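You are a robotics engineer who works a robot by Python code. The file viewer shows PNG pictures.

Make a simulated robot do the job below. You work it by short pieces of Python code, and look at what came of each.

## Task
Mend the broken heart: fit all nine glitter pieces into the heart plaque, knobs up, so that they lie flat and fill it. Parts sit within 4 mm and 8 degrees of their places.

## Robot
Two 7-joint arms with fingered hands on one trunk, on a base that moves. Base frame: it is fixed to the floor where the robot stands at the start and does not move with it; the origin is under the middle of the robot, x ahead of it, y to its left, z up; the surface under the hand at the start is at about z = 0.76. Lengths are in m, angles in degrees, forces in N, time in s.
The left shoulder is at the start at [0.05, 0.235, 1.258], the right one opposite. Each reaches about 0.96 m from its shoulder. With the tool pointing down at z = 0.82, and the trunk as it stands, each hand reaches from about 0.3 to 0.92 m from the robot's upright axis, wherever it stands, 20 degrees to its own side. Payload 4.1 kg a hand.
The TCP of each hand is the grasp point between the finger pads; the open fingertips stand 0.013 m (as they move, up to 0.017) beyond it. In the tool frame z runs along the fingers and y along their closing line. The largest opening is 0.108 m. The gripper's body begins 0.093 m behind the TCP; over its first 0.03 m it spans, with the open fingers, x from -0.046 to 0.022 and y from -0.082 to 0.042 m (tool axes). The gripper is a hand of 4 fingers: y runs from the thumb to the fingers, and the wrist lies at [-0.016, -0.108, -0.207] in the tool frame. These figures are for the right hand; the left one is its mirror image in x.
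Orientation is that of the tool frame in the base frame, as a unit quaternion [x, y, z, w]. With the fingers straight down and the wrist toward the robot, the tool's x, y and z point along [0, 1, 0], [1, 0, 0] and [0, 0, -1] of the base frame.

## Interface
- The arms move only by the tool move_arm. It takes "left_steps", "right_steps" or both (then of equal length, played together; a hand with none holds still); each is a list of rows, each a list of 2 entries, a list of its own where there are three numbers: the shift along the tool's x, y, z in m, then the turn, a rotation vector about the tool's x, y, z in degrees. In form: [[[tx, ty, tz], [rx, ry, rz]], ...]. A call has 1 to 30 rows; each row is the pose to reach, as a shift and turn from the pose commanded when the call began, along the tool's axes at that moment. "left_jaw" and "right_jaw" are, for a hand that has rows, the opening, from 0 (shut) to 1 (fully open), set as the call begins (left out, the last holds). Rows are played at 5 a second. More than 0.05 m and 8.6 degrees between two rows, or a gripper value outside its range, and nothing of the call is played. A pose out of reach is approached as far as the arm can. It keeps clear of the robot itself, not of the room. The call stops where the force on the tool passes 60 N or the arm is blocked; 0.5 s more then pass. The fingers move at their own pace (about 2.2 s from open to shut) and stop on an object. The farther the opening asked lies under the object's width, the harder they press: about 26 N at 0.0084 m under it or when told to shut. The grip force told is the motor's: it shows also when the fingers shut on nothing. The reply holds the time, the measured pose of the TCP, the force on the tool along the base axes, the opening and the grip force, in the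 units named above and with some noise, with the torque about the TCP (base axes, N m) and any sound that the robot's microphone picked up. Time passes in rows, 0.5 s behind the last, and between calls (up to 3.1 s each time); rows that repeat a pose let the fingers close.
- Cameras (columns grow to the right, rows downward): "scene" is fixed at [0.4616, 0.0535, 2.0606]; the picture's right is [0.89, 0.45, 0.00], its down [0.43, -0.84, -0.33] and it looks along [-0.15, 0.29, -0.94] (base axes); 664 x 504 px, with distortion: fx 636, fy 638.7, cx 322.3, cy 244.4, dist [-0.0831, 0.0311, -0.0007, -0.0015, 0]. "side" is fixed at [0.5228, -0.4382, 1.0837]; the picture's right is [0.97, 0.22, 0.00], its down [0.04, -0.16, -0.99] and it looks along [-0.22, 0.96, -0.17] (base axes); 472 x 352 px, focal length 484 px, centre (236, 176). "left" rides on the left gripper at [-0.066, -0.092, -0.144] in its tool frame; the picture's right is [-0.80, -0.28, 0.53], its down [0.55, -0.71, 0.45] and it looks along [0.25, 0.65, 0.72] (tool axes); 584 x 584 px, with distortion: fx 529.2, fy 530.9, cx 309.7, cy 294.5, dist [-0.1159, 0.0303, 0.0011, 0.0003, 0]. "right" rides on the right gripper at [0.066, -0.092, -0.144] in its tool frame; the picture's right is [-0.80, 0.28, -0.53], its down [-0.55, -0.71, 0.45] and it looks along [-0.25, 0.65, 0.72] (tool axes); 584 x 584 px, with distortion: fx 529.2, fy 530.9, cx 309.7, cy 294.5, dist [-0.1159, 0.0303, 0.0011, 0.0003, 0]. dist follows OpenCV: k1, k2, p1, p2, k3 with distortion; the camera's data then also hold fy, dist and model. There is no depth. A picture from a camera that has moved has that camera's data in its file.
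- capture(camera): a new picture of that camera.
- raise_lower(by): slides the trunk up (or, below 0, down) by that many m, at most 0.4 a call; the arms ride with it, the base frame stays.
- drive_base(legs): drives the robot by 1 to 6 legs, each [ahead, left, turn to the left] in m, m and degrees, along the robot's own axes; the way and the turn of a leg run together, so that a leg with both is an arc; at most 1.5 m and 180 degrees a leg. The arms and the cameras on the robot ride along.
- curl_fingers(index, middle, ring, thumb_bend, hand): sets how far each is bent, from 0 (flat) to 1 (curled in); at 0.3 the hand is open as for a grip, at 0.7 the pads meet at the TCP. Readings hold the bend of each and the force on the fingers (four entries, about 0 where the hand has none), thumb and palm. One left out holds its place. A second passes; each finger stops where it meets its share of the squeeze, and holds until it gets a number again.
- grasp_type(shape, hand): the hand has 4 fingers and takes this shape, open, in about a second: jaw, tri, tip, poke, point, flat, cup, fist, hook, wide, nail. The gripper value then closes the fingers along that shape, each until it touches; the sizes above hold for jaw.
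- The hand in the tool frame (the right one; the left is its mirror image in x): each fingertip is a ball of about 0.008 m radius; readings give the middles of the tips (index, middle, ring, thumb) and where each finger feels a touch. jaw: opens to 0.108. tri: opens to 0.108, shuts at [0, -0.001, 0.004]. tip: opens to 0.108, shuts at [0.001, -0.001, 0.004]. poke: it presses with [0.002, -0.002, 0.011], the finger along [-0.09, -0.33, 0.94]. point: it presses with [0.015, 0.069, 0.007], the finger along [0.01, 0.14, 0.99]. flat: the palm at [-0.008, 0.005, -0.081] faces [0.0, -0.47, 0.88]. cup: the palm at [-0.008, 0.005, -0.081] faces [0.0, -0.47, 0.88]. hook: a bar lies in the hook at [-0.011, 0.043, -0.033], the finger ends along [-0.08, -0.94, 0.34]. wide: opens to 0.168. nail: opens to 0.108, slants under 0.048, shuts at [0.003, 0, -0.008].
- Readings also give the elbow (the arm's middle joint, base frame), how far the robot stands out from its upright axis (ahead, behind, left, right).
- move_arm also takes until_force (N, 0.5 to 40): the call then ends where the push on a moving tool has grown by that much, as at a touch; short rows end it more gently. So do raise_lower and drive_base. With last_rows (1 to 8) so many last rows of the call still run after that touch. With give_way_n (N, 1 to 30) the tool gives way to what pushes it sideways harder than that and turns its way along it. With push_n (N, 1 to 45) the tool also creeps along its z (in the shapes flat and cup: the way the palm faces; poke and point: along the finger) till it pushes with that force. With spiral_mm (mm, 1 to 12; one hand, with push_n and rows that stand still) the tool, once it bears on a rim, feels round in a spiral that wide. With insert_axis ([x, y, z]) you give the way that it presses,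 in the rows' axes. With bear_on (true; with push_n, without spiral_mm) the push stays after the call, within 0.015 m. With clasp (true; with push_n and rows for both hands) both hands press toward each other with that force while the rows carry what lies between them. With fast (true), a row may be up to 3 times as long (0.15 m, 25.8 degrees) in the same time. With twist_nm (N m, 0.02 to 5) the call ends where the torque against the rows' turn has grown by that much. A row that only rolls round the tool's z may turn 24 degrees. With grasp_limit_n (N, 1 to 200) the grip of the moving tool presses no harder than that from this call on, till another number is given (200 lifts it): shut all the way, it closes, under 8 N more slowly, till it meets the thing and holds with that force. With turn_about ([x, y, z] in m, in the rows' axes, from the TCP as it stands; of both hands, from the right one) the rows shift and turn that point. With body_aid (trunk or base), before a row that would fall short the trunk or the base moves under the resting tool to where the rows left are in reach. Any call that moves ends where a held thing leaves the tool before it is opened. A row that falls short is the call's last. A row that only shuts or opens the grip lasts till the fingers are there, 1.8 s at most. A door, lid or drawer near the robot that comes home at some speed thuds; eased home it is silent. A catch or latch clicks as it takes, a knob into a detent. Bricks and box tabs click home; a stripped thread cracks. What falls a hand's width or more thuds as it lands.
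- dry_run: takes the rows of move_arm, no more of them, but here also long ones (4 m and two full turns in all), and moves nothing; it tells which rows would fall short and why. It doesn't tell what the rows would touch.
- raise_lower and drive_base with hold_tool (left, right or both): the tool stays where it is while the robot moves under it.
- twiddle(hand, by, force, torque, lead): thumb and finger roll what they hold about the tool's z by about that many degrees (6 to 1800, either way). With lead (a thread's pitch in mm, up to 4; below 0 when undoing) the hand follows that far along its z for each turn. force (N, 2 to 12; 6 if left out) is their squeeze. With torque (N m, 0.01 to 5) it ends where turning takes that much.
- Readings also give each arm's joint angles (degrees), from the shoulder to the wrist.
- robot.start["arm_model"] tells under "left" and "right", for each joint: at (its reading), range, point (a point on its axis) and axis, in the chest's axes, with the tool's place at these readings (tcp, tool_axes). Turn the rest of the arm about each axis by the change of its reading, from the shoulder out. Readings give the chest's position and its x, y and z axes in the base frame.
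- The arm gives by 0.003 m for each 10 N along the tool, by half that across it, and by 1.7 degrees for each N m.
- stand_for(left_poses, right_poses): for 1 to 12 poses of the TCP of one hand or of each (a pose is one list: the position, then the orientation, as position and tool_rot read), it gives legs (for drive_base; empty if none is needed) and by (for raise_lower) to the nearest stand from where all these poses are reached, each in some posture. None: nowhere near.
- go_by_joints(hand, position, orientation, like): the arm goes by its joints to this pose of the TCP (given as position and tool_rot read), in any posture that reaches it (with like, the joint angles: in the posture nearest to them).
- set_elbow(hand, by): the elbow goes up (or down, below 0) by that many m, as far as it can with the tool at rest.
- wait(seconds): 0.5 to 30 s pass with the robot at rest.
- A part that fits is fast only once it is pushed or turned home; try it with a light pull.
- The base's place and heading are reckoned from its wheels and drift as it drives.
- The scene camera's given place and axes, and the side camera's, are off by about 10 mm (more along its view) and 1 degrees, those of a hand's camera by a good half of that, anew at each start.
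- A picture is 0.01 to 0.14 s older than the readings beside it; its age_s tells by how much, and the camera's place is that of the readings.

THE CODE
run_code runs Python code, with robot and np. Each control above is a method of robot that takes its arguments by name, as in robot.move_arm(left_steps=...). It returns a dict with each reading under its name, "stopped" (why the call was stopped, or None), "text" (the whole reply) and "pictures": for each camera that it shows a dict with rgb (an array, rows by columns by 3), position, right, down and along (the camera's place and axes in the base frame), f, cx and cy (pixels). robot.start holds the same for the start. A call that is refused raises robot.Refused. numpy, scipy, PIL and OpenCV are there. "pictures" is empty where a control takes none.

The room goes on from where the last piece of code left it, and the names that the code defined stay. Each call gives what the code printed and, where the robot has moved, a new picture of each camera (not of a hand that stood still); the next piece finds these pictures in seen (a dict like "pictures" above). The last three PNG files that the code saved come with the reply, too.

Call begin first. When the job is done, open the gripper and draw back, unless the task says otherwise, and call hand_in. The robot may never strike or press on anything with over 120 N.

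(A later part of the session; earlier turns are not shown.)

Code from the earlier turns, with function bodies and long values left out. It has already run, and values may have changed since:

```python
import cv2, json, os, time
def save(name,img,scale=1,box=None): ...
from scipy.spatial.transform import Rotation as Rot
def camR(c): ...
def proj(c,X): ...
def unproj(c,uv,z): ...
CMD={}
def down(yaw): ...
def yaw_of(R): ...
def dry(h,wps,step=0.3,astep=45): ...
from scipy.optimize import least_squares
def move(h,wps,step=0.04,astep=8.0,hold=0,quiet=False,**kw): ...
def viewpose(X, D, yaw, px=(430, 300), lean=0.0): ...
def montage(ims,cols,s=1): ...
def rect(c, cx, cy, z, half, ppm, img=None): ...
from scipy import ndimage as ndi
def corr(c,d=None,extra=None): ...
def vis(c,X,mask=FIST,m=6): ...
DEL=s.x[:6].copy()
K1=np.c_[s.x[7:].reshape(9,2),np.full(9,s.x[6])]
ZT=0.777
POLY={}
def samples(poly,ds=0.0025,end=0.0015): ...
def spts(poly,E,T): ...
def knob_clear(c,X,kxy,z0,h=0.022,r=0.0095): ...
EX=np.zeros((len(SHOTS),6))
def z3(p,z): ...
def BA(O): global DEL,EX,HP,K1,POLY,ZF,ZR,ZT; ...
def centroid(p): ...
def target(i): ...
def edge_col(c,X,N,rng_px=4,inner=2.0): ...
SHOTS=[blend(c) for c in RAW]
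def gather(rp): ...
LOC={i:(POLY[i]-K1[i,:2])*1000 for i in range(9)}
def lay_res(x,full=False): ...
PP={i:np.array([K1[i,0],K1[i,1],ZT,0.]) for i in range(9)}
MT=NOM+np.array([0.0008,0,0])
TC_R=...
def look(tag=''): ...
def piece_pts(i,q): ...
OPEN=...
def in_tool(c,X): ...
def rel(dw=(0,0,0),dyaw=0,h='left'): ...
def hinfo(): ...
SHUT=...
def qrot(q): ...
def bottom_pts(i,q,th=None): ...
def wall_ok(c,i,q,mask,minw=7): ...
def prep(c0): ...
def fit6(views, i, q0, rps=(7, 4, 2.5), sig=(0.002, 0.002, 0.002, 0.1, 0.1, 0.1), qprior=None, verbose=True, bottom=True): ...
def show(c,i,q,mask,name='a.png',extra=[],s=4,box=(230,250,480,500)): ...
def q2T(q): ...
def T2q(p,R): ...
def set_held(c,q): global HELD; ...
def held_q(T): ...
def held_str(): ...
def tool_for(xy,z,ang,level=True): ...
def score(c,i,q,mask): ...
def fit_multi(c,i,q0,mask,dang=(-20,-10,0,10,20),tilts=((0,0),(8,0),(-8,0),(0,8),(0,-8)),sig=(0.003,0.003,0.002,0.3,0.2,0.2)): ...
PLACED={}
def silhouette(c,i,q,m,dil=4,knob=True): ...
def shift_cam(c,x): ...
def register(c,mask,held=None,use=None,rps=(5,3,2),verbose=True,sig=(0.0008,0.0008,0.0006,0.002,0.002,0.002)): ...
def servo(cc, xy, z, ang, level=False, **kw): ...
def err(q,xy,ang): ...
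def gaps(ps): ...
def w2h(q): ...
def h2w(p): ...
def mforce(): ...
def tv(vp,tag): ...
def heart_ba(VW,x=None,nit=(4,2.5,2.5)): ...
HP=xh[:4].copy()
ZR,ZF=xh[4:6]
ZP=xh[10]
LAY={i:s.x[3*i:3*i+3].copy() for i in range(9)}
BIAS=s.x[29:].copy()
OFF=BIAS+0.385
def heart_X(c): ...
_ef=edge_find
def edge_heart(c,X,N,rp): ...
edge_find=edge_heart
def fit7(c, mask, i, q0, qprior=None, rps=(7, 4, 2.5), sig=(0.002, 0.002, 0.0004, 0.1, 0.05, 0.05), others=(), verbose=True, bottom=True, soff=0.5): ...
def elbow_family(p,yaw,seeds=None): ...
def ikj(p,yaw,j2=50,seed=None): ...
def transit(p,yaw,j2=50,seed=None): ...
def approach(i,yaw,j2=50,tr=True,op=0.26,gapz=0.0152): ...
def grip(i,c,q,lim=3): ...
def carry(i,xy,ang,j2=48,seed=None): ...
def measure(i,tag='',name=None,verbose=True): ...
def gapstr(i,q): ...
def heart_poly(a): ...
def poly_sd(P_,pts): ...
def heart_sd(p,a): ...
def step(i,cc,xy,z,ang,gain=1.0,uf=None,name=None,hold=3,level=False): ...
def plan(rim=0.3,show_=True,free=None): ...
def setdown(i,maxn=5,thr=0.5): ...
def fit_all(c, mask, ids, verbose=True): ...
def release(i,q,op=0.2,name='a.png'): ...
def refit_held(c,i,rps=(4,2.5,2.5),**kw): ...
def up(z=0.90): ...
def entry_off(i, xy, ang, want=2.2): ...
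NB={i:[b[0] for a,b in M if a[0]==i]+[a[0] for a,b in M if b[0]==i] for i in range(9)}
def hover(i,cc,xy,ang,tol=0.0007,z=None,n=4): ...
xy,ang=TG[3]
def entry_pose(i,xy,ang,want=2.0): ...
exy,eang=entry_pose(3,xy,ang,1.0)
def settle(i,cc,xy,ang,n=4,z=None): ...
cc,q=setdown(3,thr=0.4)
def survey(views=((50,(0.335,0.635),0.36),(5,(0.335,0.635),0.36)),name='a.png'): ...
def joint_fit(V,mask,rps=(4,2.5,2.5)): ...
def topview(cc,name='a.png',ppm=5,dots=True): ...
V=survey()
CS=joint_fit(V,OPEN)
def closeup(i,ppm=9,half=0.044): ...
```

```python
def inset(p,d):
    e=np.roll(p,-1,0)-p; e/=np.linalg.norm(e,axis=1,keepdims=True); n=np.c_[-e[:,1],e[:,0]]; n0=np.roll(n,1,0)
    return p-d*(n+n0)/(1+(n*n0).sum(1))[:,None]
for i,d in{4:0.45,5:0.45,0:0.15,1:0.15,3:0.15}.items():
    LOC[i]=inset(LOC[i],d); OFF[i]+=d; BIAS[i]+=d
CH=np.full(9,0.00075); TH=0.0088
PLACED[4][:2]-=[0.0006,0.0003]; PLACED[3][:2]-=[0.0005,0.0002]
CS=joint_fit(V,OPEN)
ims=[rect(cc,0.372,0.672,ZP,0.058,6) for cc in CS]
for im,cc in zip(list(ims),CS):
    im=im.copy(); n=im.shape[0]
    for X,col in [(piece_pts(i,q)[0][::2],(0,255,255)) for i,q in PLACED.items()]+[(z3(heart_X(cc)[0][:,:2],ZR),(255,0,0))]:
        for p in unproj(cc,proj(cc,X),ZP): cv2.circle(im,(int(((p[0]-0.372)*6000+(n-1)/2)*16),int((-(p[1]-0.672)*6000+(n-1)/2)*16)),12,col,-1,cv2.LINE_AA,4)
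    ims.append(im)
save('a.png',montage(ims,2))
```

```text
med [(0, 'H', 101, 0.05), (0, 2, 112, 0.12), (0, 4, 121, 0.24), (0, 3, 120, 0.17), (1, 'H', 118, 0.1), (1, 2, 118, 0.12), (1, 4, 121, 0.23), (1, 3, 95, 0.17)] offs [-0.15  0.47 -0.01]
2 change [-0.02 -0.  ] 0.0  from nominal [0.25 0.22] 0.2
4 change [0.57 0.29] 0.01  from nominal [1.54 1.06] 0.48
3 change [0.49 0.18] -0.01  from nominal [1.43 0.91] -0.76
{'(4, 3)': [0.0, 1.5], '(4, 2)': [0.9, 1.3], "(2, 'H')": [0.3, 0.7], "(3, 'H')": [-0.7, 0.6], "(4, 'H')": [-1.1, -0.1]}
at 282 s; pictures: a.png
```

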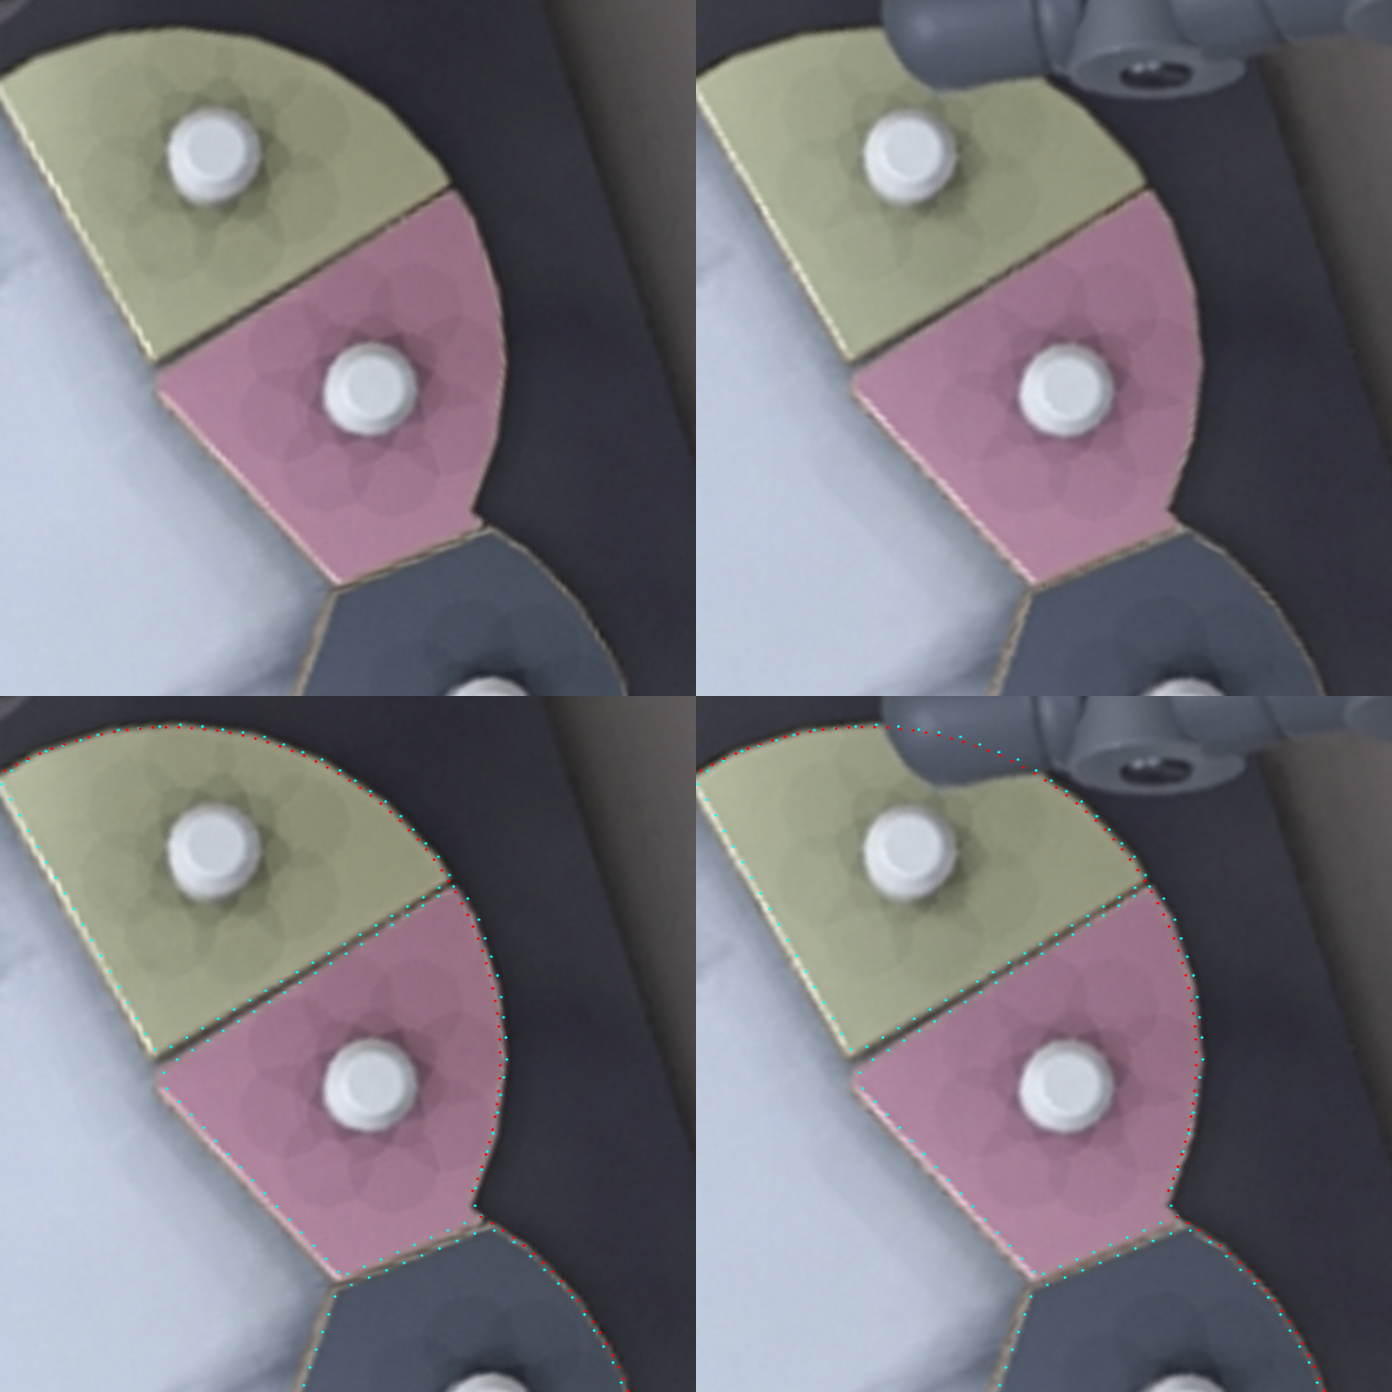

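```python
def edge_col(c,X,N,rng_px=4,inner=2.0):
    uv=proj(c,X); tg=proj(c,X+0.0005*np.cross([0,0,1.],N))-uv; tg/=np.linalg.norm(tg,axis=1,keepdims=True)+1e-12
    n=np.c_[tg[:,1],-tg[:,0]]; sg=np.sign(((proj(c,X+0.0005*N)-uv)*n).sum(1)); n*=sg[:,None]
    ss=np.arange(-rng_px-inner-1,rng_px+1.01,0.25); I=c['rgb'].astype(np.float32)/255
    pr=0
    for o in(-1.5,-0.75,0,0.75,1.5):
        Q=(uv[:,None,:]+ss[None,:,None]*n[:,None,:]+o*tg[:,None,:]).astype(np.float32)
        pr=pr+cv2.remap(I,Q[...,0],Q[...,1],cv2.INTER_CUBIC)/5
    ref=pr[:,:6].mean(1,keepdims=True); d=pr-ref
    if inner>=2.0:
        r_,g_,b_=ref[:,0].T; light=((r_-g_>0.06)&(b_>g_+0.01)&(g_>0.2))|((g_-b_>0.04)&(g_>r_-0.02))
        u=ref+0.25; u=u/np.linalg.norm(u,axis=2,keepdims=True); al=np.clip((d*u).sum(2,keepdims=True),0,None)
        d=d-0.85*al*u*light[:,None,None]
    d=d.mean(2,keepdims=True)+2.0*(d-d.mean(2,keepdims=True))
    sig=np.linalg.norm(d,axis=2)
    g=ndi.gaussian_filter1d(sig,1.5,axis=1,order=1)*4
    lo=int((inner+1)*4); gm=g[:,lo:-4].max(1,keepdims=True)
    pk=(g[:,lo:-4]>=g[:,lo-1:-5])&(g[:,lo:-4]>=g[:,lo+1:-3])&(g[:,lo:-4]>0.55*gm)
    k=pk.argmax(1)+lo; ar=np.arange(len(k))
    den=g[ar,k-1]-2*g[ar,k]+g[ar,k+1]; off=np.clip(0.5*(g[ar,k-1]-g[ar,k+1])/np.where(np.abs(den)<1e-9,-1e-9,den),-1,1)
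    return uv+(ss[k]+off*0.25)[:,None]*n,n,g[ar,k]*pk.any(1)
# redo the outlines with this finder
KEEP=(DEL.copy(),EX.copy(),ZT,HP.copy(),ZR,ZF,{i:POLY[i].copy() for i in POLY},K1.copy(),{i:LOC[i].copy() for i in LOC},OFF.copy(),{i:LAY[i].copy() for i in LAY})
edge_find=_ef
for rp in(2.5,2): BA(gather(rp))
edge_find=edge_heart
DEL,HP,ZR,ZF,ZT=KEEP[0],KEEP[3],KEEP[4],KEEP[5],KEEP[2]
LOC={i:(POLY[i]-centroid(POLY[i])[0])*1000 for i in range(9)}
for i in range(9): print(i,(poly_sd(KEEP[8][i],(LOC[i]+np.roll(LOC[i],-1,0))/2)).round(2))
s=least_squares(lay_res,np.r_[np.concatenate([LAY[i] for i in range(9)]),1,1,np.zeros(9)])
print('gap',s.x[27:29],'bias',s.x[29:].round(2),'rms',s.fun.std())
for l in lay_res(s.x,True): print(l)
```

```text
rms px 0.20970161287247316 DEL [-0.0029  0.0059 -0.0106] [-0.75 -0.19 -0.11] ZT 0.7804 ZK 0.7935 ZR 0.792 ZF 0.7858 [0.3167 0.6199 0.3202 0.112 ] sd [0.0003 0.0002 0.0005 0.0007 0.0006 0.0008 0.0005 0.0002 0.0003 0.0011
 0.0001 0.0005 0.0005 0.0005]
rms px 0.20857998029637378 DEL [-0.003   0.0059 -0.0105] [-0.75 -0.18 -0.1 ] ZT 0.7803 ZK 0.7934 ZR 0.792 ZF 0.7857 [0.3167 0.6199 0.3201 0.112 ] sd [0.0003 0.0002 0.0005 0.0007 0.0006 0.0008 0.0005 0.0002 0.0003 0.0011
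 0.0001 0.0005 0.0005 0.0005]
0 [0.17 0.19 0.14 0.18]
1 [0.08 0.19 0.27 0.33 0.39 0.44 0.48 0.48 0.19 0.46]
2 [-0.05  0.   -0.03 -0.01 -0.03  0.01 -0.01 -0.03 -0.   -0.01]
3 [0.15 0.22 0.2  0.18 0.16 0.16 0.15 0.15 0.16 0.19]
4 [0.52 0.68 0.66 0.51 0.53 0.48 0.56 0.65 0.46 0.71]
5 [0.45 0.54 0.49 0.51 0.48]
6 [-0.02  0.02 -0.07  0.   -0.01 -0.  ]
7 [ 0.   -0.01  0.   -0.01]
8 [-0.   -0.01 -0.01 -0.01 -0.01]
gap [1.67097169 0.98810557] bias [-0.14 -0.17  0.27 -0.08 -0.46 -0.42  0.31  0.32  0.36] rms 0.10111709282484306
(4, 8, array([1.6, 1.6]))
(4, 3, array([1.08, 1.24]))
(4, 2, array([1.55, 1.36]))
(8, 2, array([2.39, 2.21]))
(2, 5, array([1.6 , 1.63]))
(8, 5, array([1.58, 1.77]))
(2, 1, array([1.67, 1.74]))
(5, 1, array([1.06, 1.06]))
(3, 6, array([2.17, 1.84]))
(6, 8, array([2.53, 2.26]))
(6, 0, array([2.07, 1.6 ]))
(0, 8, array([1.83, 1.93]))
(5, 7, array([1.62, 1.46]))
(0, 7, array([1.73, 1.94]))
(4, 6, array([-0.38,  1.56]))
(0, 'H', array([0.9, 0.8]))
(1, 'H', array([1. , 0.6, 0.7, 0.8, 0.8, 0.8, 0.9, 0.9, 0.8, 0.8, 0.8, 0.7, 0.7,
       0.7, 0.6, 0.8]))
(2, 'H', array([1.3, 1.1, 1.2, 1.2, 1.2, 1.3, 1.3, 1.3, 1.3, 1.2, 1.3, 1.3]))
(3, 'H', array([1. , 0.8, 0.8, 0.9, 0.9, 0.9, 0.9, 0.9, 0.9, 1. , 1. , 1.1, 1.1,
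       1.1, 0.9, 1.1]))
(4, 'H', array([0.5, 0.2, 0.3, 0.4, 0.5, 0.4, 0.5, 0.9, 0.9, 0.4]))
(5, 'H', array([0.6, 0.7]))
(6, 'H', array([1.3, 1.3, 1.2, 1.5, 1.5, 1.1]))
(7, 'H', array([1.3, 1.2, 1.3, 1.2]))
at 282 s; pictures: none, as the robot has not moved
```

```python
LAY={i:s.x[3*i:3*i+3].copy() for i in range(9)}; BIAS=s.x[29:].copy(); LAY[2][2]-=np.radians(0.4); OFF=BIAS+0.33; CH=(OFF+0.25)/1000
CS=joint_fit(V,OPEN); TG=plan()
for i in TG: print(i,TG[i][0].round(4),((TG[i][0]-target(i)[0])*1000).round(2),round(np.degrees(TG[i][1])-target(i)[1],2))
for p,yaw in [((0.365,0.264,0.80),-50),((0.365,0.264,0.80),-70),((0.308,0.676,0.81),140),((0.308,0.676,0.81),120),((0.397,0.467,0.80),100),((0.38,0.565,0.81),-35),((0.456,0.289,0.80),70),((0.456,0.289,0.80),90),((0.28,0.595,0.81),-35),((0.28,0.595,0.81),10)]:
    try: print(p,yaw,ikj(p,yaw,45).round(0))
    except AssertionError as e: print(p,yaw,'no')
```

```text
med [(0, 'H', 101, 0.05), (0, 2, 112, 0.13), (0, 4, 121, 0.19), (0, 3, 119, 0.15), (1, 'H', 118, 0.09), (1, 2, 118, 0.12), (1, 4, 121, 0.2), (1, 3, 96, 0.16)] offs [-0.12 -0.37  0.29]
2 change [ 0.02 -0.  ] 0.04  from nominal [0.01 0.21] 0.46
4 change [-0.15 -0.18] -0.03  from nominal [1.27 0.62] 0.35
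3 change [-0.99 -0.28] 0.56  from nominal [0.48 0.3 ] -0.33
{'(4, 3)': [0.7, 1.6], '(4, 2)': [0.9, 0.9], "(2, 'H')": [0.3, 0.7], "(3, 'H')": [0.2, 0.6], "(4, 'H')": [-0.9, -0.0]}
{'(4, 8)': [2.0, 2.6], '(4, 3)': [0.7, 1.6], '(4, 2)': [0.9, 0.9], '(8, 2)': [1.2, 1.2], '(2, 5)': [1.0, 1.0], '(8, 5)': [1.7, 2.3], '(2, 1)': [0.8, 1.0], '(5, 1)': [0.6, 0.8], '(3, 6)': [0.5, 1.2], '(6, 8)': [1.3, 1.7], '(6, 0)': [2.2, 2.5], '(0, 8)': [1.3, 1.4], '(5, 7)': [0.7, 0.7], '(0, 7)': [1.6, 1.6], "(0, 'H')": [0.2, 0.2], "(1, 'H')": [0.2, 0.7], "(2, 'H')": [0.3, 0.7], "(3, 'H')": [0.2, 0.6], "(4, 'H')": [-0.9, -0.0], "(5, 'H')": [0.3, 0.3], "(6, 'H')": [0.1, 0.6], "(7, 'H')": [0.2, 1.8]}
0 [0.2867 0.6323] [-0.47 -0.02] -0.27
1 [0.3807 0.5655] [0.54 0.03] 0.39
5 [0.3334 0.5796] [ 0.62 -0.76] 0.18
6 [0.3083 0.677 ] [0.29 1.08] -0.68
7 [0.2802 0.5949] [ 0.84 -0.91] -0.12
8 [0.3377 0.6307] [-0.12  0.25] -0.35
(0.365, 0.264, 0.8) -50 [-12.  46. -36. 115.  37. -40. -15.]
(0.365, 0.264, 0.8) -70 [ -7.  47. -35. 113.  58. -48. -43.]
(0.308, 0.676, 0.81) 140 [ -1.  60. -33.  83.  42. -91. 156.]
(0.308, 0.676, 0.81) 120 [ -6.  63. -35.  89.  31. -83. 146.]
(0.397, 0.467, 0.8) 100 [   1.   43.  -39.   99.    9. -100.  138.]
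(0.38, 0.565, 0.81) -35 [-15.  59. -12.  89.  91. -38. -55.]
(0.456, 0.289, 0.8) 70 [  8.  29. -50.  98.  -7. -99. 120.]
(0.456, 0.289, 0.8) 90 [  12.   26.  -50.   94.    2. -110.  137.]
(0.28, 0.595, 0.81) -35 [-28.  63.  -6.  91. 105. -35. -70.]
(0.28, 0.595, 0.81) 10 [-34.  64. -23.  90. -23.  -8.  90.]
at 282 s; pictures: none, as the robot has not moved
```

```python
for i in(0,1,5,6,7,8): PP[i]=np.r_[centroid(KEEP[6][i])[0],ZT,0.]
def unview():
    p,R=CMD['left']; move('left',[((p[0],p[1]-0.05,0.95),down(yaw_of(R)))],quiet=True,hold=1)
unview(); c,q=approach(6,-60,46); c,q=grip(6,c,q); show(c,6,q,SHUT);
```

```text
t=284.9 left p=[0.3646 0.2653 0.9018] yaw=-59.6 tilt=0.3 F=[-1.2, 0.2, -0.2] open=0.0304 gf=0.1 q=[-14, 47, -23, 130, 49, -59, -24] stop=None
 fit 6: [0.3663 0.265  0.7807] ang -0.07 tilt [-0. -0.] off [ 0.59 -0.02] [(80, 0.08), (38, 0.23)] sd [0.08 0.06 0.1 ] [0.1 0.  0. ]
  knob in tool [ 0.09  1.66 40.16]
  knob in tool [-0.64  0.42 21.37]
  knob in tool [-0.53  1.85 15.51]
t=289.7 left p=[0.366  0.2662 0.7962] yaw=-59.7 tilt=0.1 F=[0.2, 0.3, -0.4] open=0.0284 gf=0.1 q=[-12, 42, -29, 114, 49, -49, -35] stop=None
  tips [[-9.0, 21.8, 4.6], [9.0, 21.6, 4.2], [0.4, -23.0, 2.4]] ff [0.0, 0.0, 0.0, 0.0, 0.1, 0.0] touch None open 0.0284 gf 0.1 F [-0.01, 0.14, 0.44]
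  tips [[-10.2, 11.9, 3.3], [10.7, 9.3, 4.3], [-1.2, -10.9, 3.9]] ff [2.5, 2.3, 0.1, 0.1, 4.0, 0.0] touch [[-0.0062, 0.0076, 0.001], [0.0056, 0.0057, 0.0033], None, [-0.0006, -0.0051, 0.0007]] open 0.0065 gf 5.5 F [0.0, -0.14, 0.06]
  tips [[-8.6, 12.3, 3.7], [9.1, 9.9, 4.2], [0.0, -12.0, 2.9]] ff [2.1, 1.7, 0.0, 0.0, 2.5, 0.0] touch [[-0.0061, 0.0088, 0.0022], [0.0043, 0.0063, 0.0033], None, [0.0001, -0.0041, 0.0009]] open 0.0072 gf 3.0 F [-0.48, -0.07, 0.0]
 fit 6: [0.3643 0.2643 0.7834] ang -1.95 tilt [-2.4 -1.6] off [-0.19 -0.98] [(69, 0.08), (57, 0.13)] sd [0.2  0.11 0.29] [0.2 0.3 0.6]
   held [-1.6   1.6  13.01] ang 57.85 tilt [ 0.3 -2.9]
  tips [[-8.6, 12.3, 3.7], [9.1, 9.9, 4.2], [0.0, -12.0, 2.9]] ff [2.1, 1.8, 0.0, 0.0, 2.4, 0.1] touch [[-0.0061, 0.0075, 0.0027], [0.0037, 0.0056, 0.0031], None, [-0.0003, -0.0054, 0.0011]] open 0.0072 gf 2.5 F [0.17, 0.06, 0.09]
 fit 6: [0.3641 0.2639 0.7953] ang -1.93 tilt [-2.3 -1.5] off [-0.15 -0.9 ] [(69, 0.1), (57, 0.09)] sd [0.2  0.11 0.29] [0.2 0.3 0.6]
   held [-1.59  1.55 12.99] ang 57.89 tilt [ 0.3 -2.8]
at 295 s; pictures: scene, left, side, a.png
```

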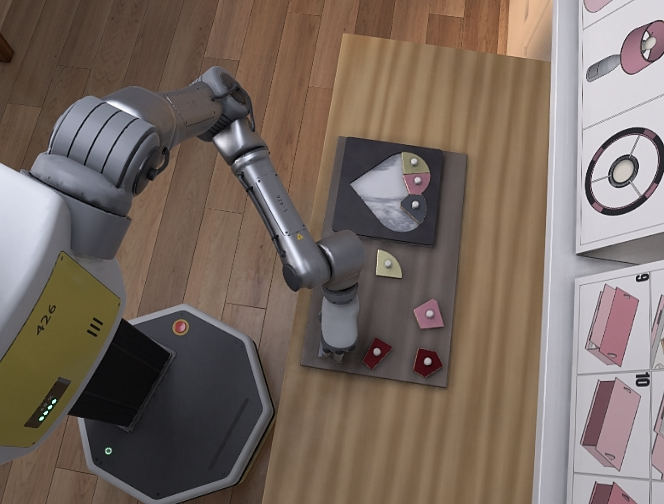

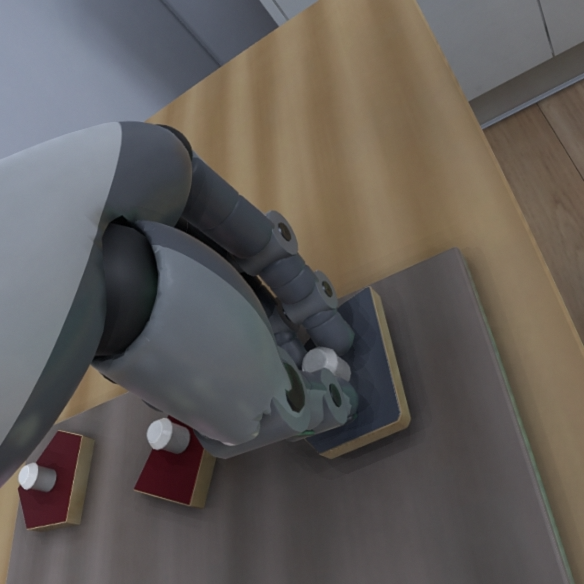

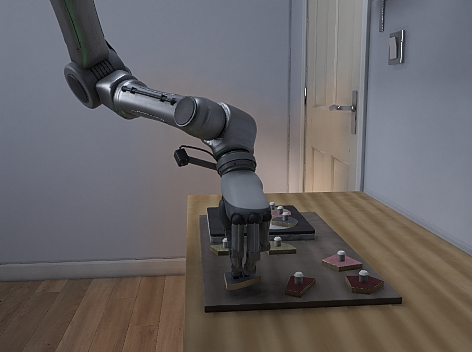

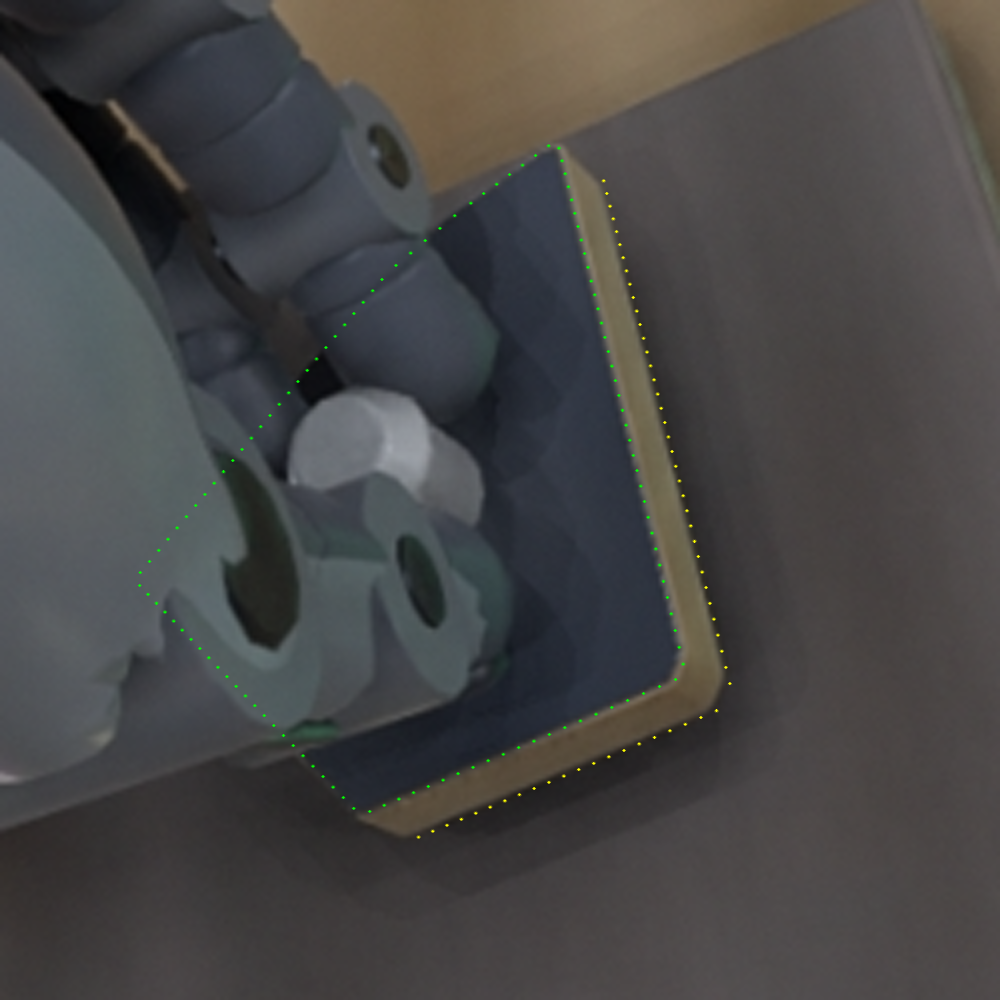

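```python
xy,ang=TG[6]; exy,eang=entry_pose(6,xy,ang,1.6)
cc,q=carry(6,exy,eang); err(q,exy,eang)
cc,q=hover(6,cc,exy,eang,tol=0.0009)
cc,q=step(6,cc,exy,ZP+0.005,eang,uf=4,gain=0.7,name='a.png')
```

```text
entry [ 0.48 -4.13] 0.75
  gaps {'(3, 6)': [2.6, 2.6], "(6, 'H')": [2.7, 3.5]}
place yaw 132.0
t=300.8 left p=[0.3086 0.6705 0.9005] yaw=131.8 tilt=0.2 F=[0.1, 0.2, -0.4] open=0.006 gf=3.3 q=[-8, 72, -28, 102, 45, -95, 157] stop=None
  tips [[-10.2, 12.4, 4.6], [9.1, 9.9, 4.2], [-0.3, -10.1, 3.2]] ff [1.2, 1.3, 0.0, 0.0, 2.1, 0.1] touch [[-0.0066, 0.0079, 0.0031], [0.0038, 0.0055, 0.0026], None, [-0.0007, -0.0057, 0.001]] open 0.006 gf 3.3 F [0.1, 0.2, -0.4]
 fit 6: [0.3084 0.6743 0.8874] ang -169.24 tilt [-0.   0.3] off [ 0.37 -0.57] [(70, 0.22), (56, 0.32)] sd [0.22 0.08 0.29] [0.2 0.3 0.6]
   held [-2.53  1.95 12.91] ang 58.95 tilt [0.3 0. ]
 fit 6: [0.3072 0.6729 0.8193] ang -170.74 tilt [ 0.6 -0.9] off [ 0.35 -0.36] [(70, 0.27), (57, 0.13)] sd [0.22 0.08 0.29] [0.2 0.3 0.6]
   held [-2.01  1.87 12.88] ang 58.29 tilt [-1.   0.2]
 reg [-0.64 -0.98 -0.29] [0.13 0.04 0.1 ] n [36, 24, 56, 118] med 0.3 sd [0.09 0.08 0.16]
  err [-2.2  -0.95] mm -0.58 deg  ztop 0.8190 tilt [ 0.8 -0.9]
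   held [-2.12  1.78 12.87] ang 59.36 tilt [-1.5  0.4]
  F [ 0.37  0.07 -0.07] [1.8, 1.6, 0.0, 0.0, 3.0, 0.0]
  err [0.72 1.07] mm 0.85 deg  ztop 0.8066 tilt [ 0.7 -1.4]
  gaps {'(3, 6)': [1.1, 2.0], "(6, 'H')": [2.6, 3.2]}
   held [-2.09  1.77 12.89] ang 59.16 tilt [-1.3 -0.2]
  F [-0.04  0.07 -0.13] [1.8, 1.9, 0.0, 0.0, 3.4, 0.1]
  err [ 0.97 -0.08] mm -0.11 deg  ztop 0.8067 tilt [ 1.  -0.6]
  gaps {'(3, 6)': [1.8, 1.8], "(6, 'H')": [3.6, 4.3]}
   held [-1.98  1.7  12.86] ang 59.33 tilt [-0.9  0.5]
  F [-0.05  0.   -0.01] [1.8, 1.9, 0.0, 0.0, 3.0, 0.1]
  err [ 0.73 -0.04] mm 0.07 deg  ztop 0.8063 tilt [ 0.2 -0.8]
  gaps {'(3, 6)': [1.9, 2.0], "(6, 'H')": [3.4, 4.1]}
   held [-1.97  1.65 12.86] ang 59.48 tilt [-0.8  0.4]
  F [-0.19  0.14 -0.56] [1.9, 1.9, 0.1, 0.0, 3.1, 0.1]
  err [-0.63 -0.31] mm 0.22 deg  ztop 0.8003 tilt [ 0.3 -0.7]
  gaps {'(3, 6)': [3.2, 3.5], "(6, 'H')": [2.3, 3.2]}
at 310 s; pictures: scene, left, side, a.png
```

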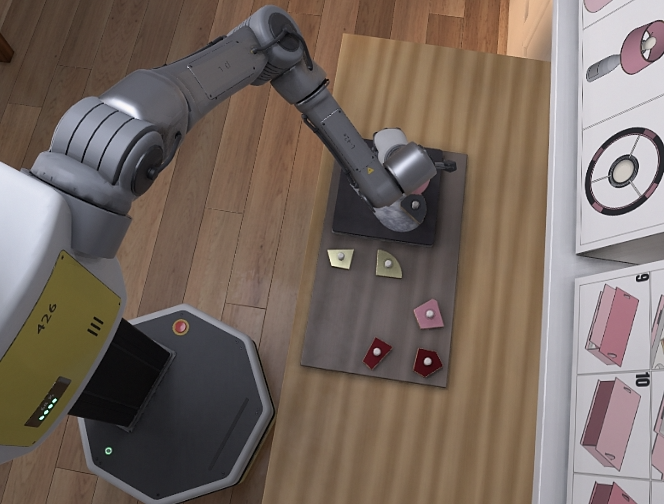

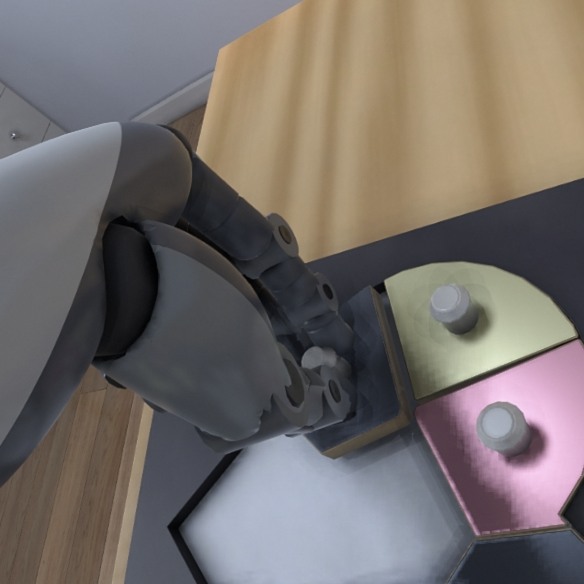

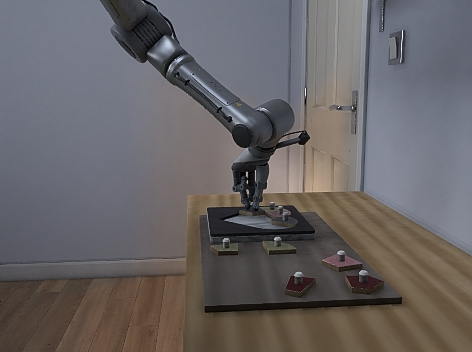

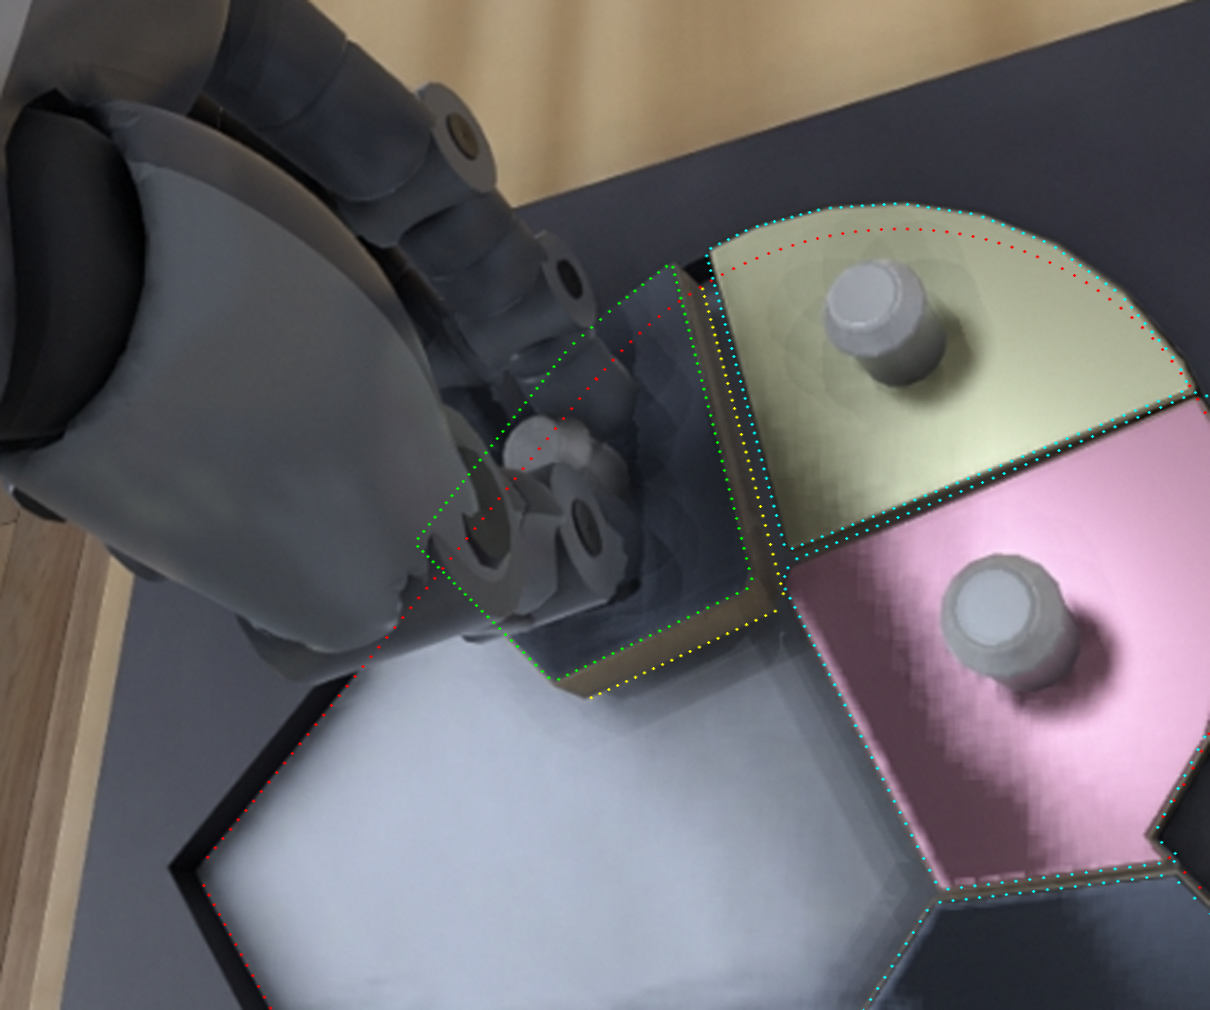

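```python
cc,q=step(6,cc,(exy+xy)/2,ZP+0.0012,eang,uf=4,gain=0.8)
cc,q=settle(6,cc,xy,ang,n=5)
def setdown(i,maxn=4,thr=0.4):
    cc,q=measure(i,verbose=False)
    for k in range(maxn):
        if q[2]<ZP+0.0003 or mforce()[2]>thr+0.3: break
        move('left',[rel([0,0,-0.0005])],hold=4,quiet=True); F=mforce(); cc,q=measure(i,verbose=False); print('  F',F,'ztop',q[2].round(4))
        if F[2]>thr: break
    return cc,q
cc,q=setdown(6); err(q,xy,ang); release(6,q); err(PLACED[6],xy,ang)
```

```text
held [-1.97  1.66 12.86] ang 59.89 tilt [-0.8  1.2]
  F [ 0.01 -0.02 -0.42] [1.9, 1.7, 0.1, 0.0, 3.1, 0.0]
  err [-0.36 -0.47] mm 0.61 deg  ztop 0.7965 tilt [-0.4 -1.2]
  gaps {'(3, 6)': [2.1, 2.7], "(6, 'H')": [1.3, 1.8]}
   held [-2.02  1.68 12.87] ang 59.64 tilt [-0.9  0.7]
  F [-0.33  0.11  0.03] [2.1, 1.9, 0.1, 0.1, 2.9, 0.1]
  err [-1.63 -0.2 ] mm 0.02 deg  ztop 0.7955 tilt [-0.1 -0.7]
  gaps {'(3, 6)': [2.0, 2.7], "(6, 'H')": [-1.1, -0.5]}
   held [-1.96  1.66 12.86] ang 59.76 tilt [-0.5  1.2]
  F [-0.21  0.02 -0.15] [2.1, 1.9, 0.1, 0.0, 2.8, 0.0]
  err [ 0.85 -0.98] mm -0.06 deg  ztop 0.7973 tilt [-0.7 -0.9]
  gaps {'(3, 6)': [0.2, 0.9], "(6, 'H')": [1.4, 1.9]}
   held [-1.96  1.61 12.87] ang 59.65 tilt [-0.7  0.7]
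  F [ 0.06 -0.11  0.06] [1.9, 2.0, 0.1, 0.0, 2.9, 0.1]
  err [-0.77  0.92] mm -0.10 deg  ztop 0.7947 tilt [-0.2 -0.7]
  gaps {'(3, 6)': [0.7, 1.4], "(6, 'H')": [-1.1, -0.6]}
   held [-1.98  1.6  12.87] ang 60.05 tilt [-0.5  1.3]
  F [-0.07 -0.15 -0.13] [2.0, 1.8, 0.1, 0.0, 2.9, 0.0]
  err [ 1.21 -0.66] mm 0.29 deg  ztop 0.7982 tilt [-0.8 -0.9]
  gaps {'(3, 6)': [-0.0, 0.3], "(6, 'H')": [1.2, 1.9]}
   held [-1.94  1.58 12.87] ang 60.14 tilt [-0.7  1. ]
  F [ 0.08 -0.06  0.18] [2.1, 1.8, 0.0, 0.0, 2.9, 0.0]
  err [ 0.32 -0.52] mm -0.12 deg  ztop 0.7961 tilt [-0.4 -0.8]
  gaps {'(3, 6)': [0.4, 1.2], "(6, 'H')": [0.7, 1.2]}
   held [-1.96  1.58 12.87] ang 60.11 tilt [-0.7  0.9]
   held [-1.89  1.7  12.85] ang 60.48 tilt [-0.5  1.7]
  F [-0.12 -0.17  0.05] ztop 0.7962
   held [-1.7   1.64 12.82] ang 60.09 tilt [-0.1  0.2]
  F [-0.04 -0.41  1.54] ztop 0.7956
  err [ 0.22 -0.48] mm -0.16 deg  ztop 0.7956 tilt [-0.1  0.2]
  tips [[-8.5, 17.3, 3.8], [9.0, 19.6, 3.9], [1.0, -20.4, 2.9]] ff [0.2, 0.0, 0.0, 0.0, 0.8, 0.1] touch [None, None, None, [0.0005, -0.0228, 0.0132]] open 0.0221 gf 0.1 F [-0.04, -0.02, 0.97]
 reg [-1.1   0.08  0.93] [0.08 0.1  0.04] n [24, 20, 68, 118] med 0.38 sd [0.11 0.11 0.18]
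 fit 6: [0.3092 0.6773 0.7955] ang -171.75 tilt [ 0. -0.] off [1.07 0.  ] [(86, 0.41)] sd [0.11 0.07 0.1 ] [0.2 0.  0. ]
 moved on release [0.7  0.74] -0.78
  gaps {'(3, 6)': [-0.9, 0.6], "(6, 'H')": [0.6, 1.4]}
  err [0.92 0.27] mm -0.93 deg  ztop 0.7955 tilt [ 0. -0.]
at 328 s; pictures: scene, left, side, a.png
```

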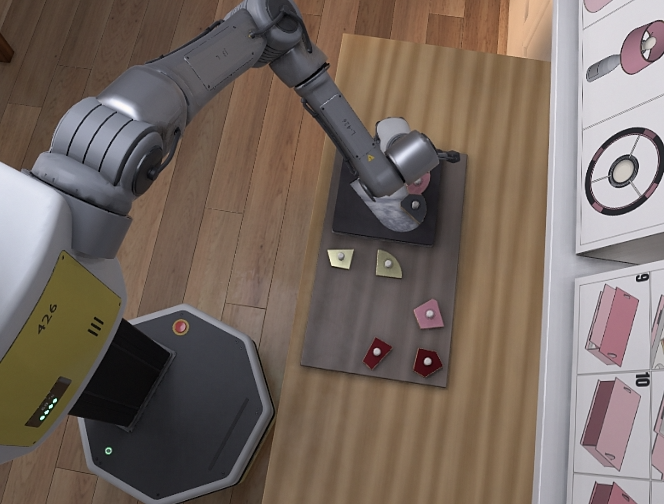

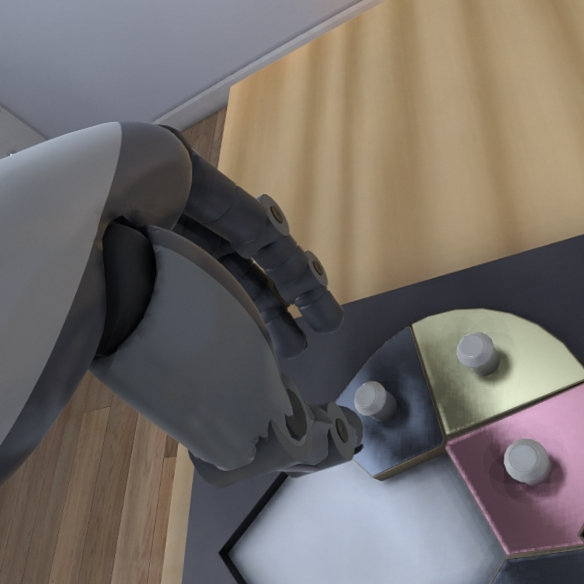

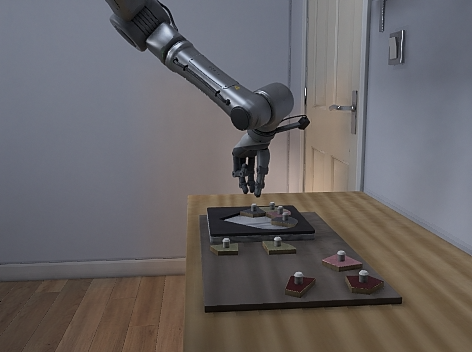

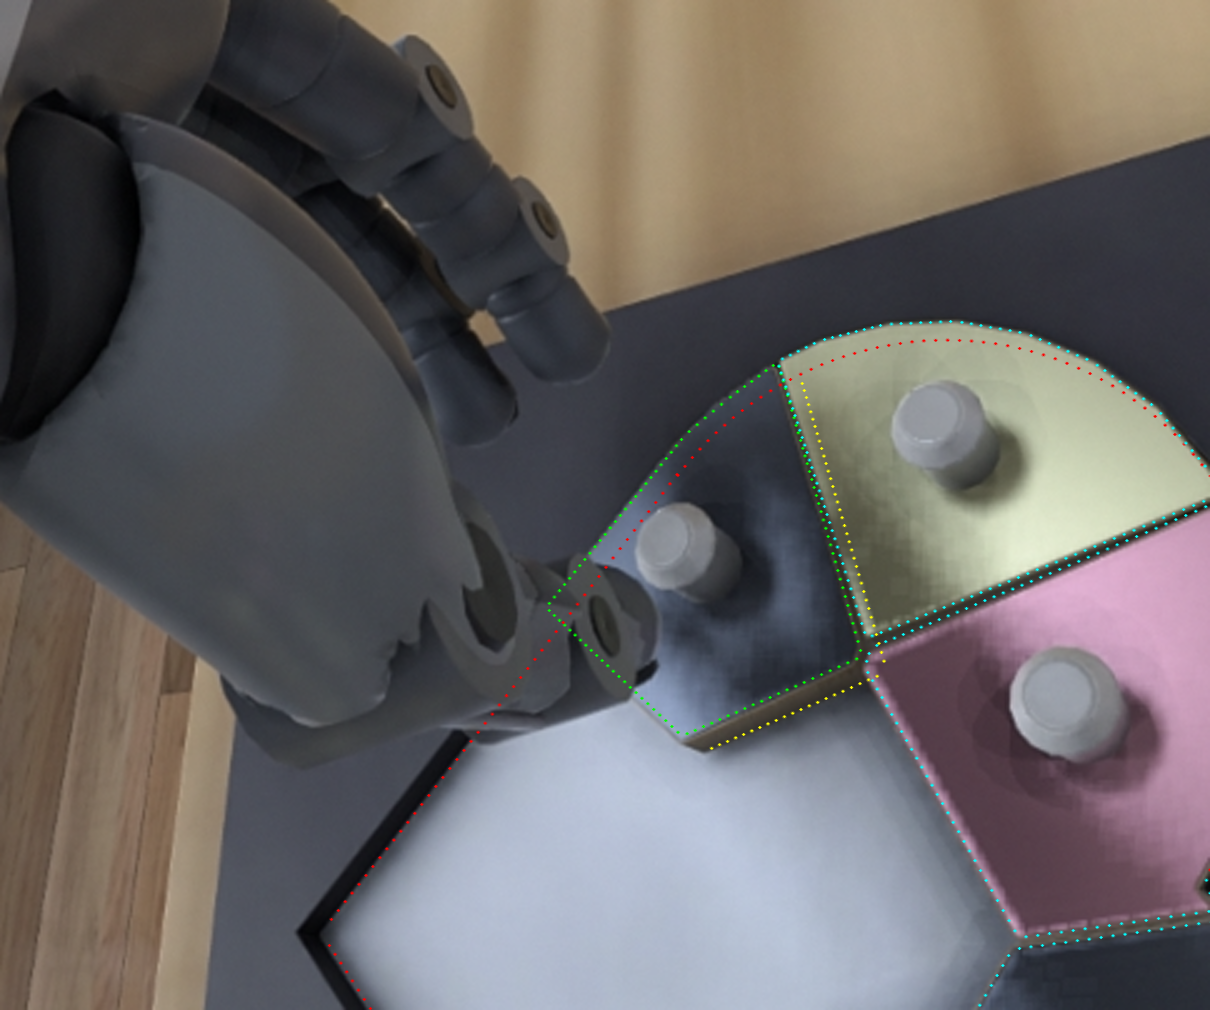

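```python
def register(c,mask,held=None,use=None,rps=(5,3,2),verbose=True,sig=(0.0008,0.0008,0.0005,0.0015,0.0015,0.0015),x0=None):
    m0=mask if held is None else silhouette(c,held[0],held[1],mask,6)
    use=list(PLACED) if use is None else use; sig=np.r_[sig,np.full(len(use),0.7)]; x=np.zeros(len(sig)); xp=x.copy()
    if x0 is not None: x[:6]=x0; xp[:6]=x0
    for rp in rps:
        cc=shift_cam(c,x[:6]); D=[]; m=m0
        for i,q in PLACED.items(): m=silhouette(cc,i,q,m,5)
        X,N,far=heart_X(cc); ok=vis(cc,X,m)&vis(cc,X-0.003*N,m)
        if ok.sum():
            e,n,st=edge_find(cc,X[ok],N[ok],rp); g=st>0.01; D.append((X[ok][g],e[g],n[g],np.full(g.sum(),1.0),np.full(g.sum(),-1)))
        for k,i in enumerate(use):
            q=PLACED[i]; X,N=piece_pts(i,q); ok=vis(cc,X,m0)
            for o in PLACED.values(): ok&=knob_clear(cc,X,o[:2],o[2],h=0.018,r=0.0085)
            if ok.sum()>3:
                e,n,st=edge_col(cc,X[ok],N[ok],min(rp,3)); g=st>0.025; D.append((X[ok][g],e[g],n[g],np.full(g.sum(),2.2),np.full(g.sum(),k)))
        Xs,es,ns,sg,ix=[np.concatenate([d[k] for d in D]) for k in range(5)]
        def rr(x): return ((proj(shift_cam(c,x[:6]),Xs)-es)*ns).sum(1)+np.r_[x[6:],0][ix]
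        def f(x):
            r=rr(x); return np.r_[np.sign(r)*np.sqrt(np.log1p(r*r))/sg,(x-xp)/sig]
        s=least_squares(f,x,x_scale=sig); x=s.x
    cc=shift_cam(c,x[:6]); cc['x']=x[:6]; r=rr(x); sd=np.sqrt(np.diag(np.linalg.inv(s.jac.T@s.jac)))
    if verbose: print(' reg',(x[:3]*1000).round(2),np.degrees(x[3:6]).round(2),'offs',x[6:].round(1),'n',[len(d[0]) for d in D],'med',np.median(np.abs(r)).round(2),'sd',(sd[:3]*1000).round(2))
    return cc
P6=PLACED.pop(6); seq=SHOTS[-15:-1]; prev=None
for c0 in seq:
    c=prep(c0); q=held_q(c['T']); cc=register(c,SHUT,(6,q),verbose=False)
    cm=c0['cmd'][0]; Rt=Rot.from_matrix(camR(c0)@TC_R.T); camT=c0['position']-Rt.apply(MT)
    print('cmd',((cm-seq[-1]['cmd'][0])*1000).round(1),'tool-cmd',((c0['tool'][0]-cm)*1000).round(1),'cam-cmd',((camT-cm)*1000).round(1),'reg-cmd',((cc['T'][0]-cm)*1000).round(1),'rot',(Rt*c0['cmd'][1].inv()).as_rotvec(degrees=True).round(2),(cc['T'][1]*c0['cmd'][1].inv()).as_rotvec(degrees=True).round(2))
PLACED[6]=P6
```

```text
cmd [-1.1 -4.6 23.1] tool-cmd [-0.2 -0.5  1.5] cam-cmd [-1.7  1.6  2.2] reg-cmd [-1.9 -0.2  1.1] rot [ 0.08 -0.01 -0.01] [ 0.11 -0.02  0.01]
cmd [ 1.1 -3.7 11. ] tool-cmd [-0.9 -0.3  1.2] cam-cmd [-1.7  1.3  0.7] reg-cmd [-1.8  0.5  1. ] rot [ 0.03 -0.03 -0.14] [ 0.05 -0.03 -0.09]
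cmd [ 0.6 -4.4 11.4] tool-cmd [ 1.2 -1.   0.9] cam-cmd [-1.7  2.8  0.9] reg-cmd [-1.1  0.1  0.6] rot [-0.05  0.15 -0.02] [-0.02  0.15  0.02]
cmd [-0.1 -4.4 11.6] tool-cmd [ 1.8 -1.1  0.6] cam-cmd [-1.1  2.6  0.5] reg-cmd [-0.3  0.3  0.2] rot [-0.06  0.15 -0.13] [-0.03  0.16 -0.12]
cmd [-0.6 -4.3  5.8] tool-cmd [-0.4  0.2 -0.5] cam-cmd [-1.1  1.   0.1] reg-cmd [-1.4 -0.  -0. ] rot [-0.02  0.1  -0.04] [-0.02  0.13 -0.04]
cmd [-0.3 -2.4  2.1] tool-cmd [-0.2  0.2 -0.6] cam-cmd [-2.4  1.1 -0.6] reg-cmd [-1.8  0.  -0.3] rot [-0.11  0.04  0.18] [-0.11  0.08  0.18]
cmd [-0.2 -0.6  1.8] tool-cmd [-1.4 -0.3  0.9] cam-cmd [-2.5  1.6  0.4] reg-cmd [-1.9 -0.   0.4] rot [-0.07  0.28  0.31] [-0.07  0.32  0.28]
cmd [ 0.9 -0.5  2.5] tool-cmd [-0.9  0.9  0.3] cam-cmd [-1.1  0.7  0.6] reg-cmd [-1.5 -0.3  0.4] rot [-0.13  0.19  0.24] [-0.14  0.23  0.22]
cmd [0.3 0.2 1.4] tool-cmd [-1.  -0.4  0.6] cam-cmd [-2.4  2.3  0.4] reg-cmd [-1.3  0.2  0.2] rot [-0.11  0.31  0.11] [-0.09  0.32  0.14]
cmd [ 0.9 -0.5  3. ] tool-cmd [-0.1 -0.8  1.2] cam-cmd [-2.4  0.7  0.7] reg-cmd [-1.5  0.1  0.5] rot [-0.16  0.23  0.1 ] [-0.12  0.2   0.11]
cmd [0. 0. 1.] tool-cmd [-0.1 -0.2  0.7] cam-cmd [-2.1  0.9  1.1] reg-cmd [-1.1 -0.1  0.6] rot [-0.18  0.36 -0.07] [-0.17  0.38 -0.08]
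cmd [0. 0. 1.] tool-cmd [-0.1 -0.2  0.7] cam-cmd [-2.1  0.9  1.1] reg-cmd [-1.1 -0.2  0.6] rot [-0.18  0.36 -0.07] [-0.17  0.38 -0.08]
cmd [0.  0.  0.5] tool-cmd [-0.1 -0.1  1.2] cam-cmd [-2.1  1.   1.7] reg-cmd [-1.2 -0.1  1.2] rot [-0.18  0.36 -0.07] [-0.17  0.39 -0.08]
cmd [0. 0. 0.] tool-cmd [-0.   0.1  1.2] cam-cmd [-2.   1.2  1.6] reg-cmd [-1.  0.  1.] rot [-0.13  0.37 -0.06] [-0.12  0.39 -0.07]
at 328 s; pictures: none, as the robot has not moved
```

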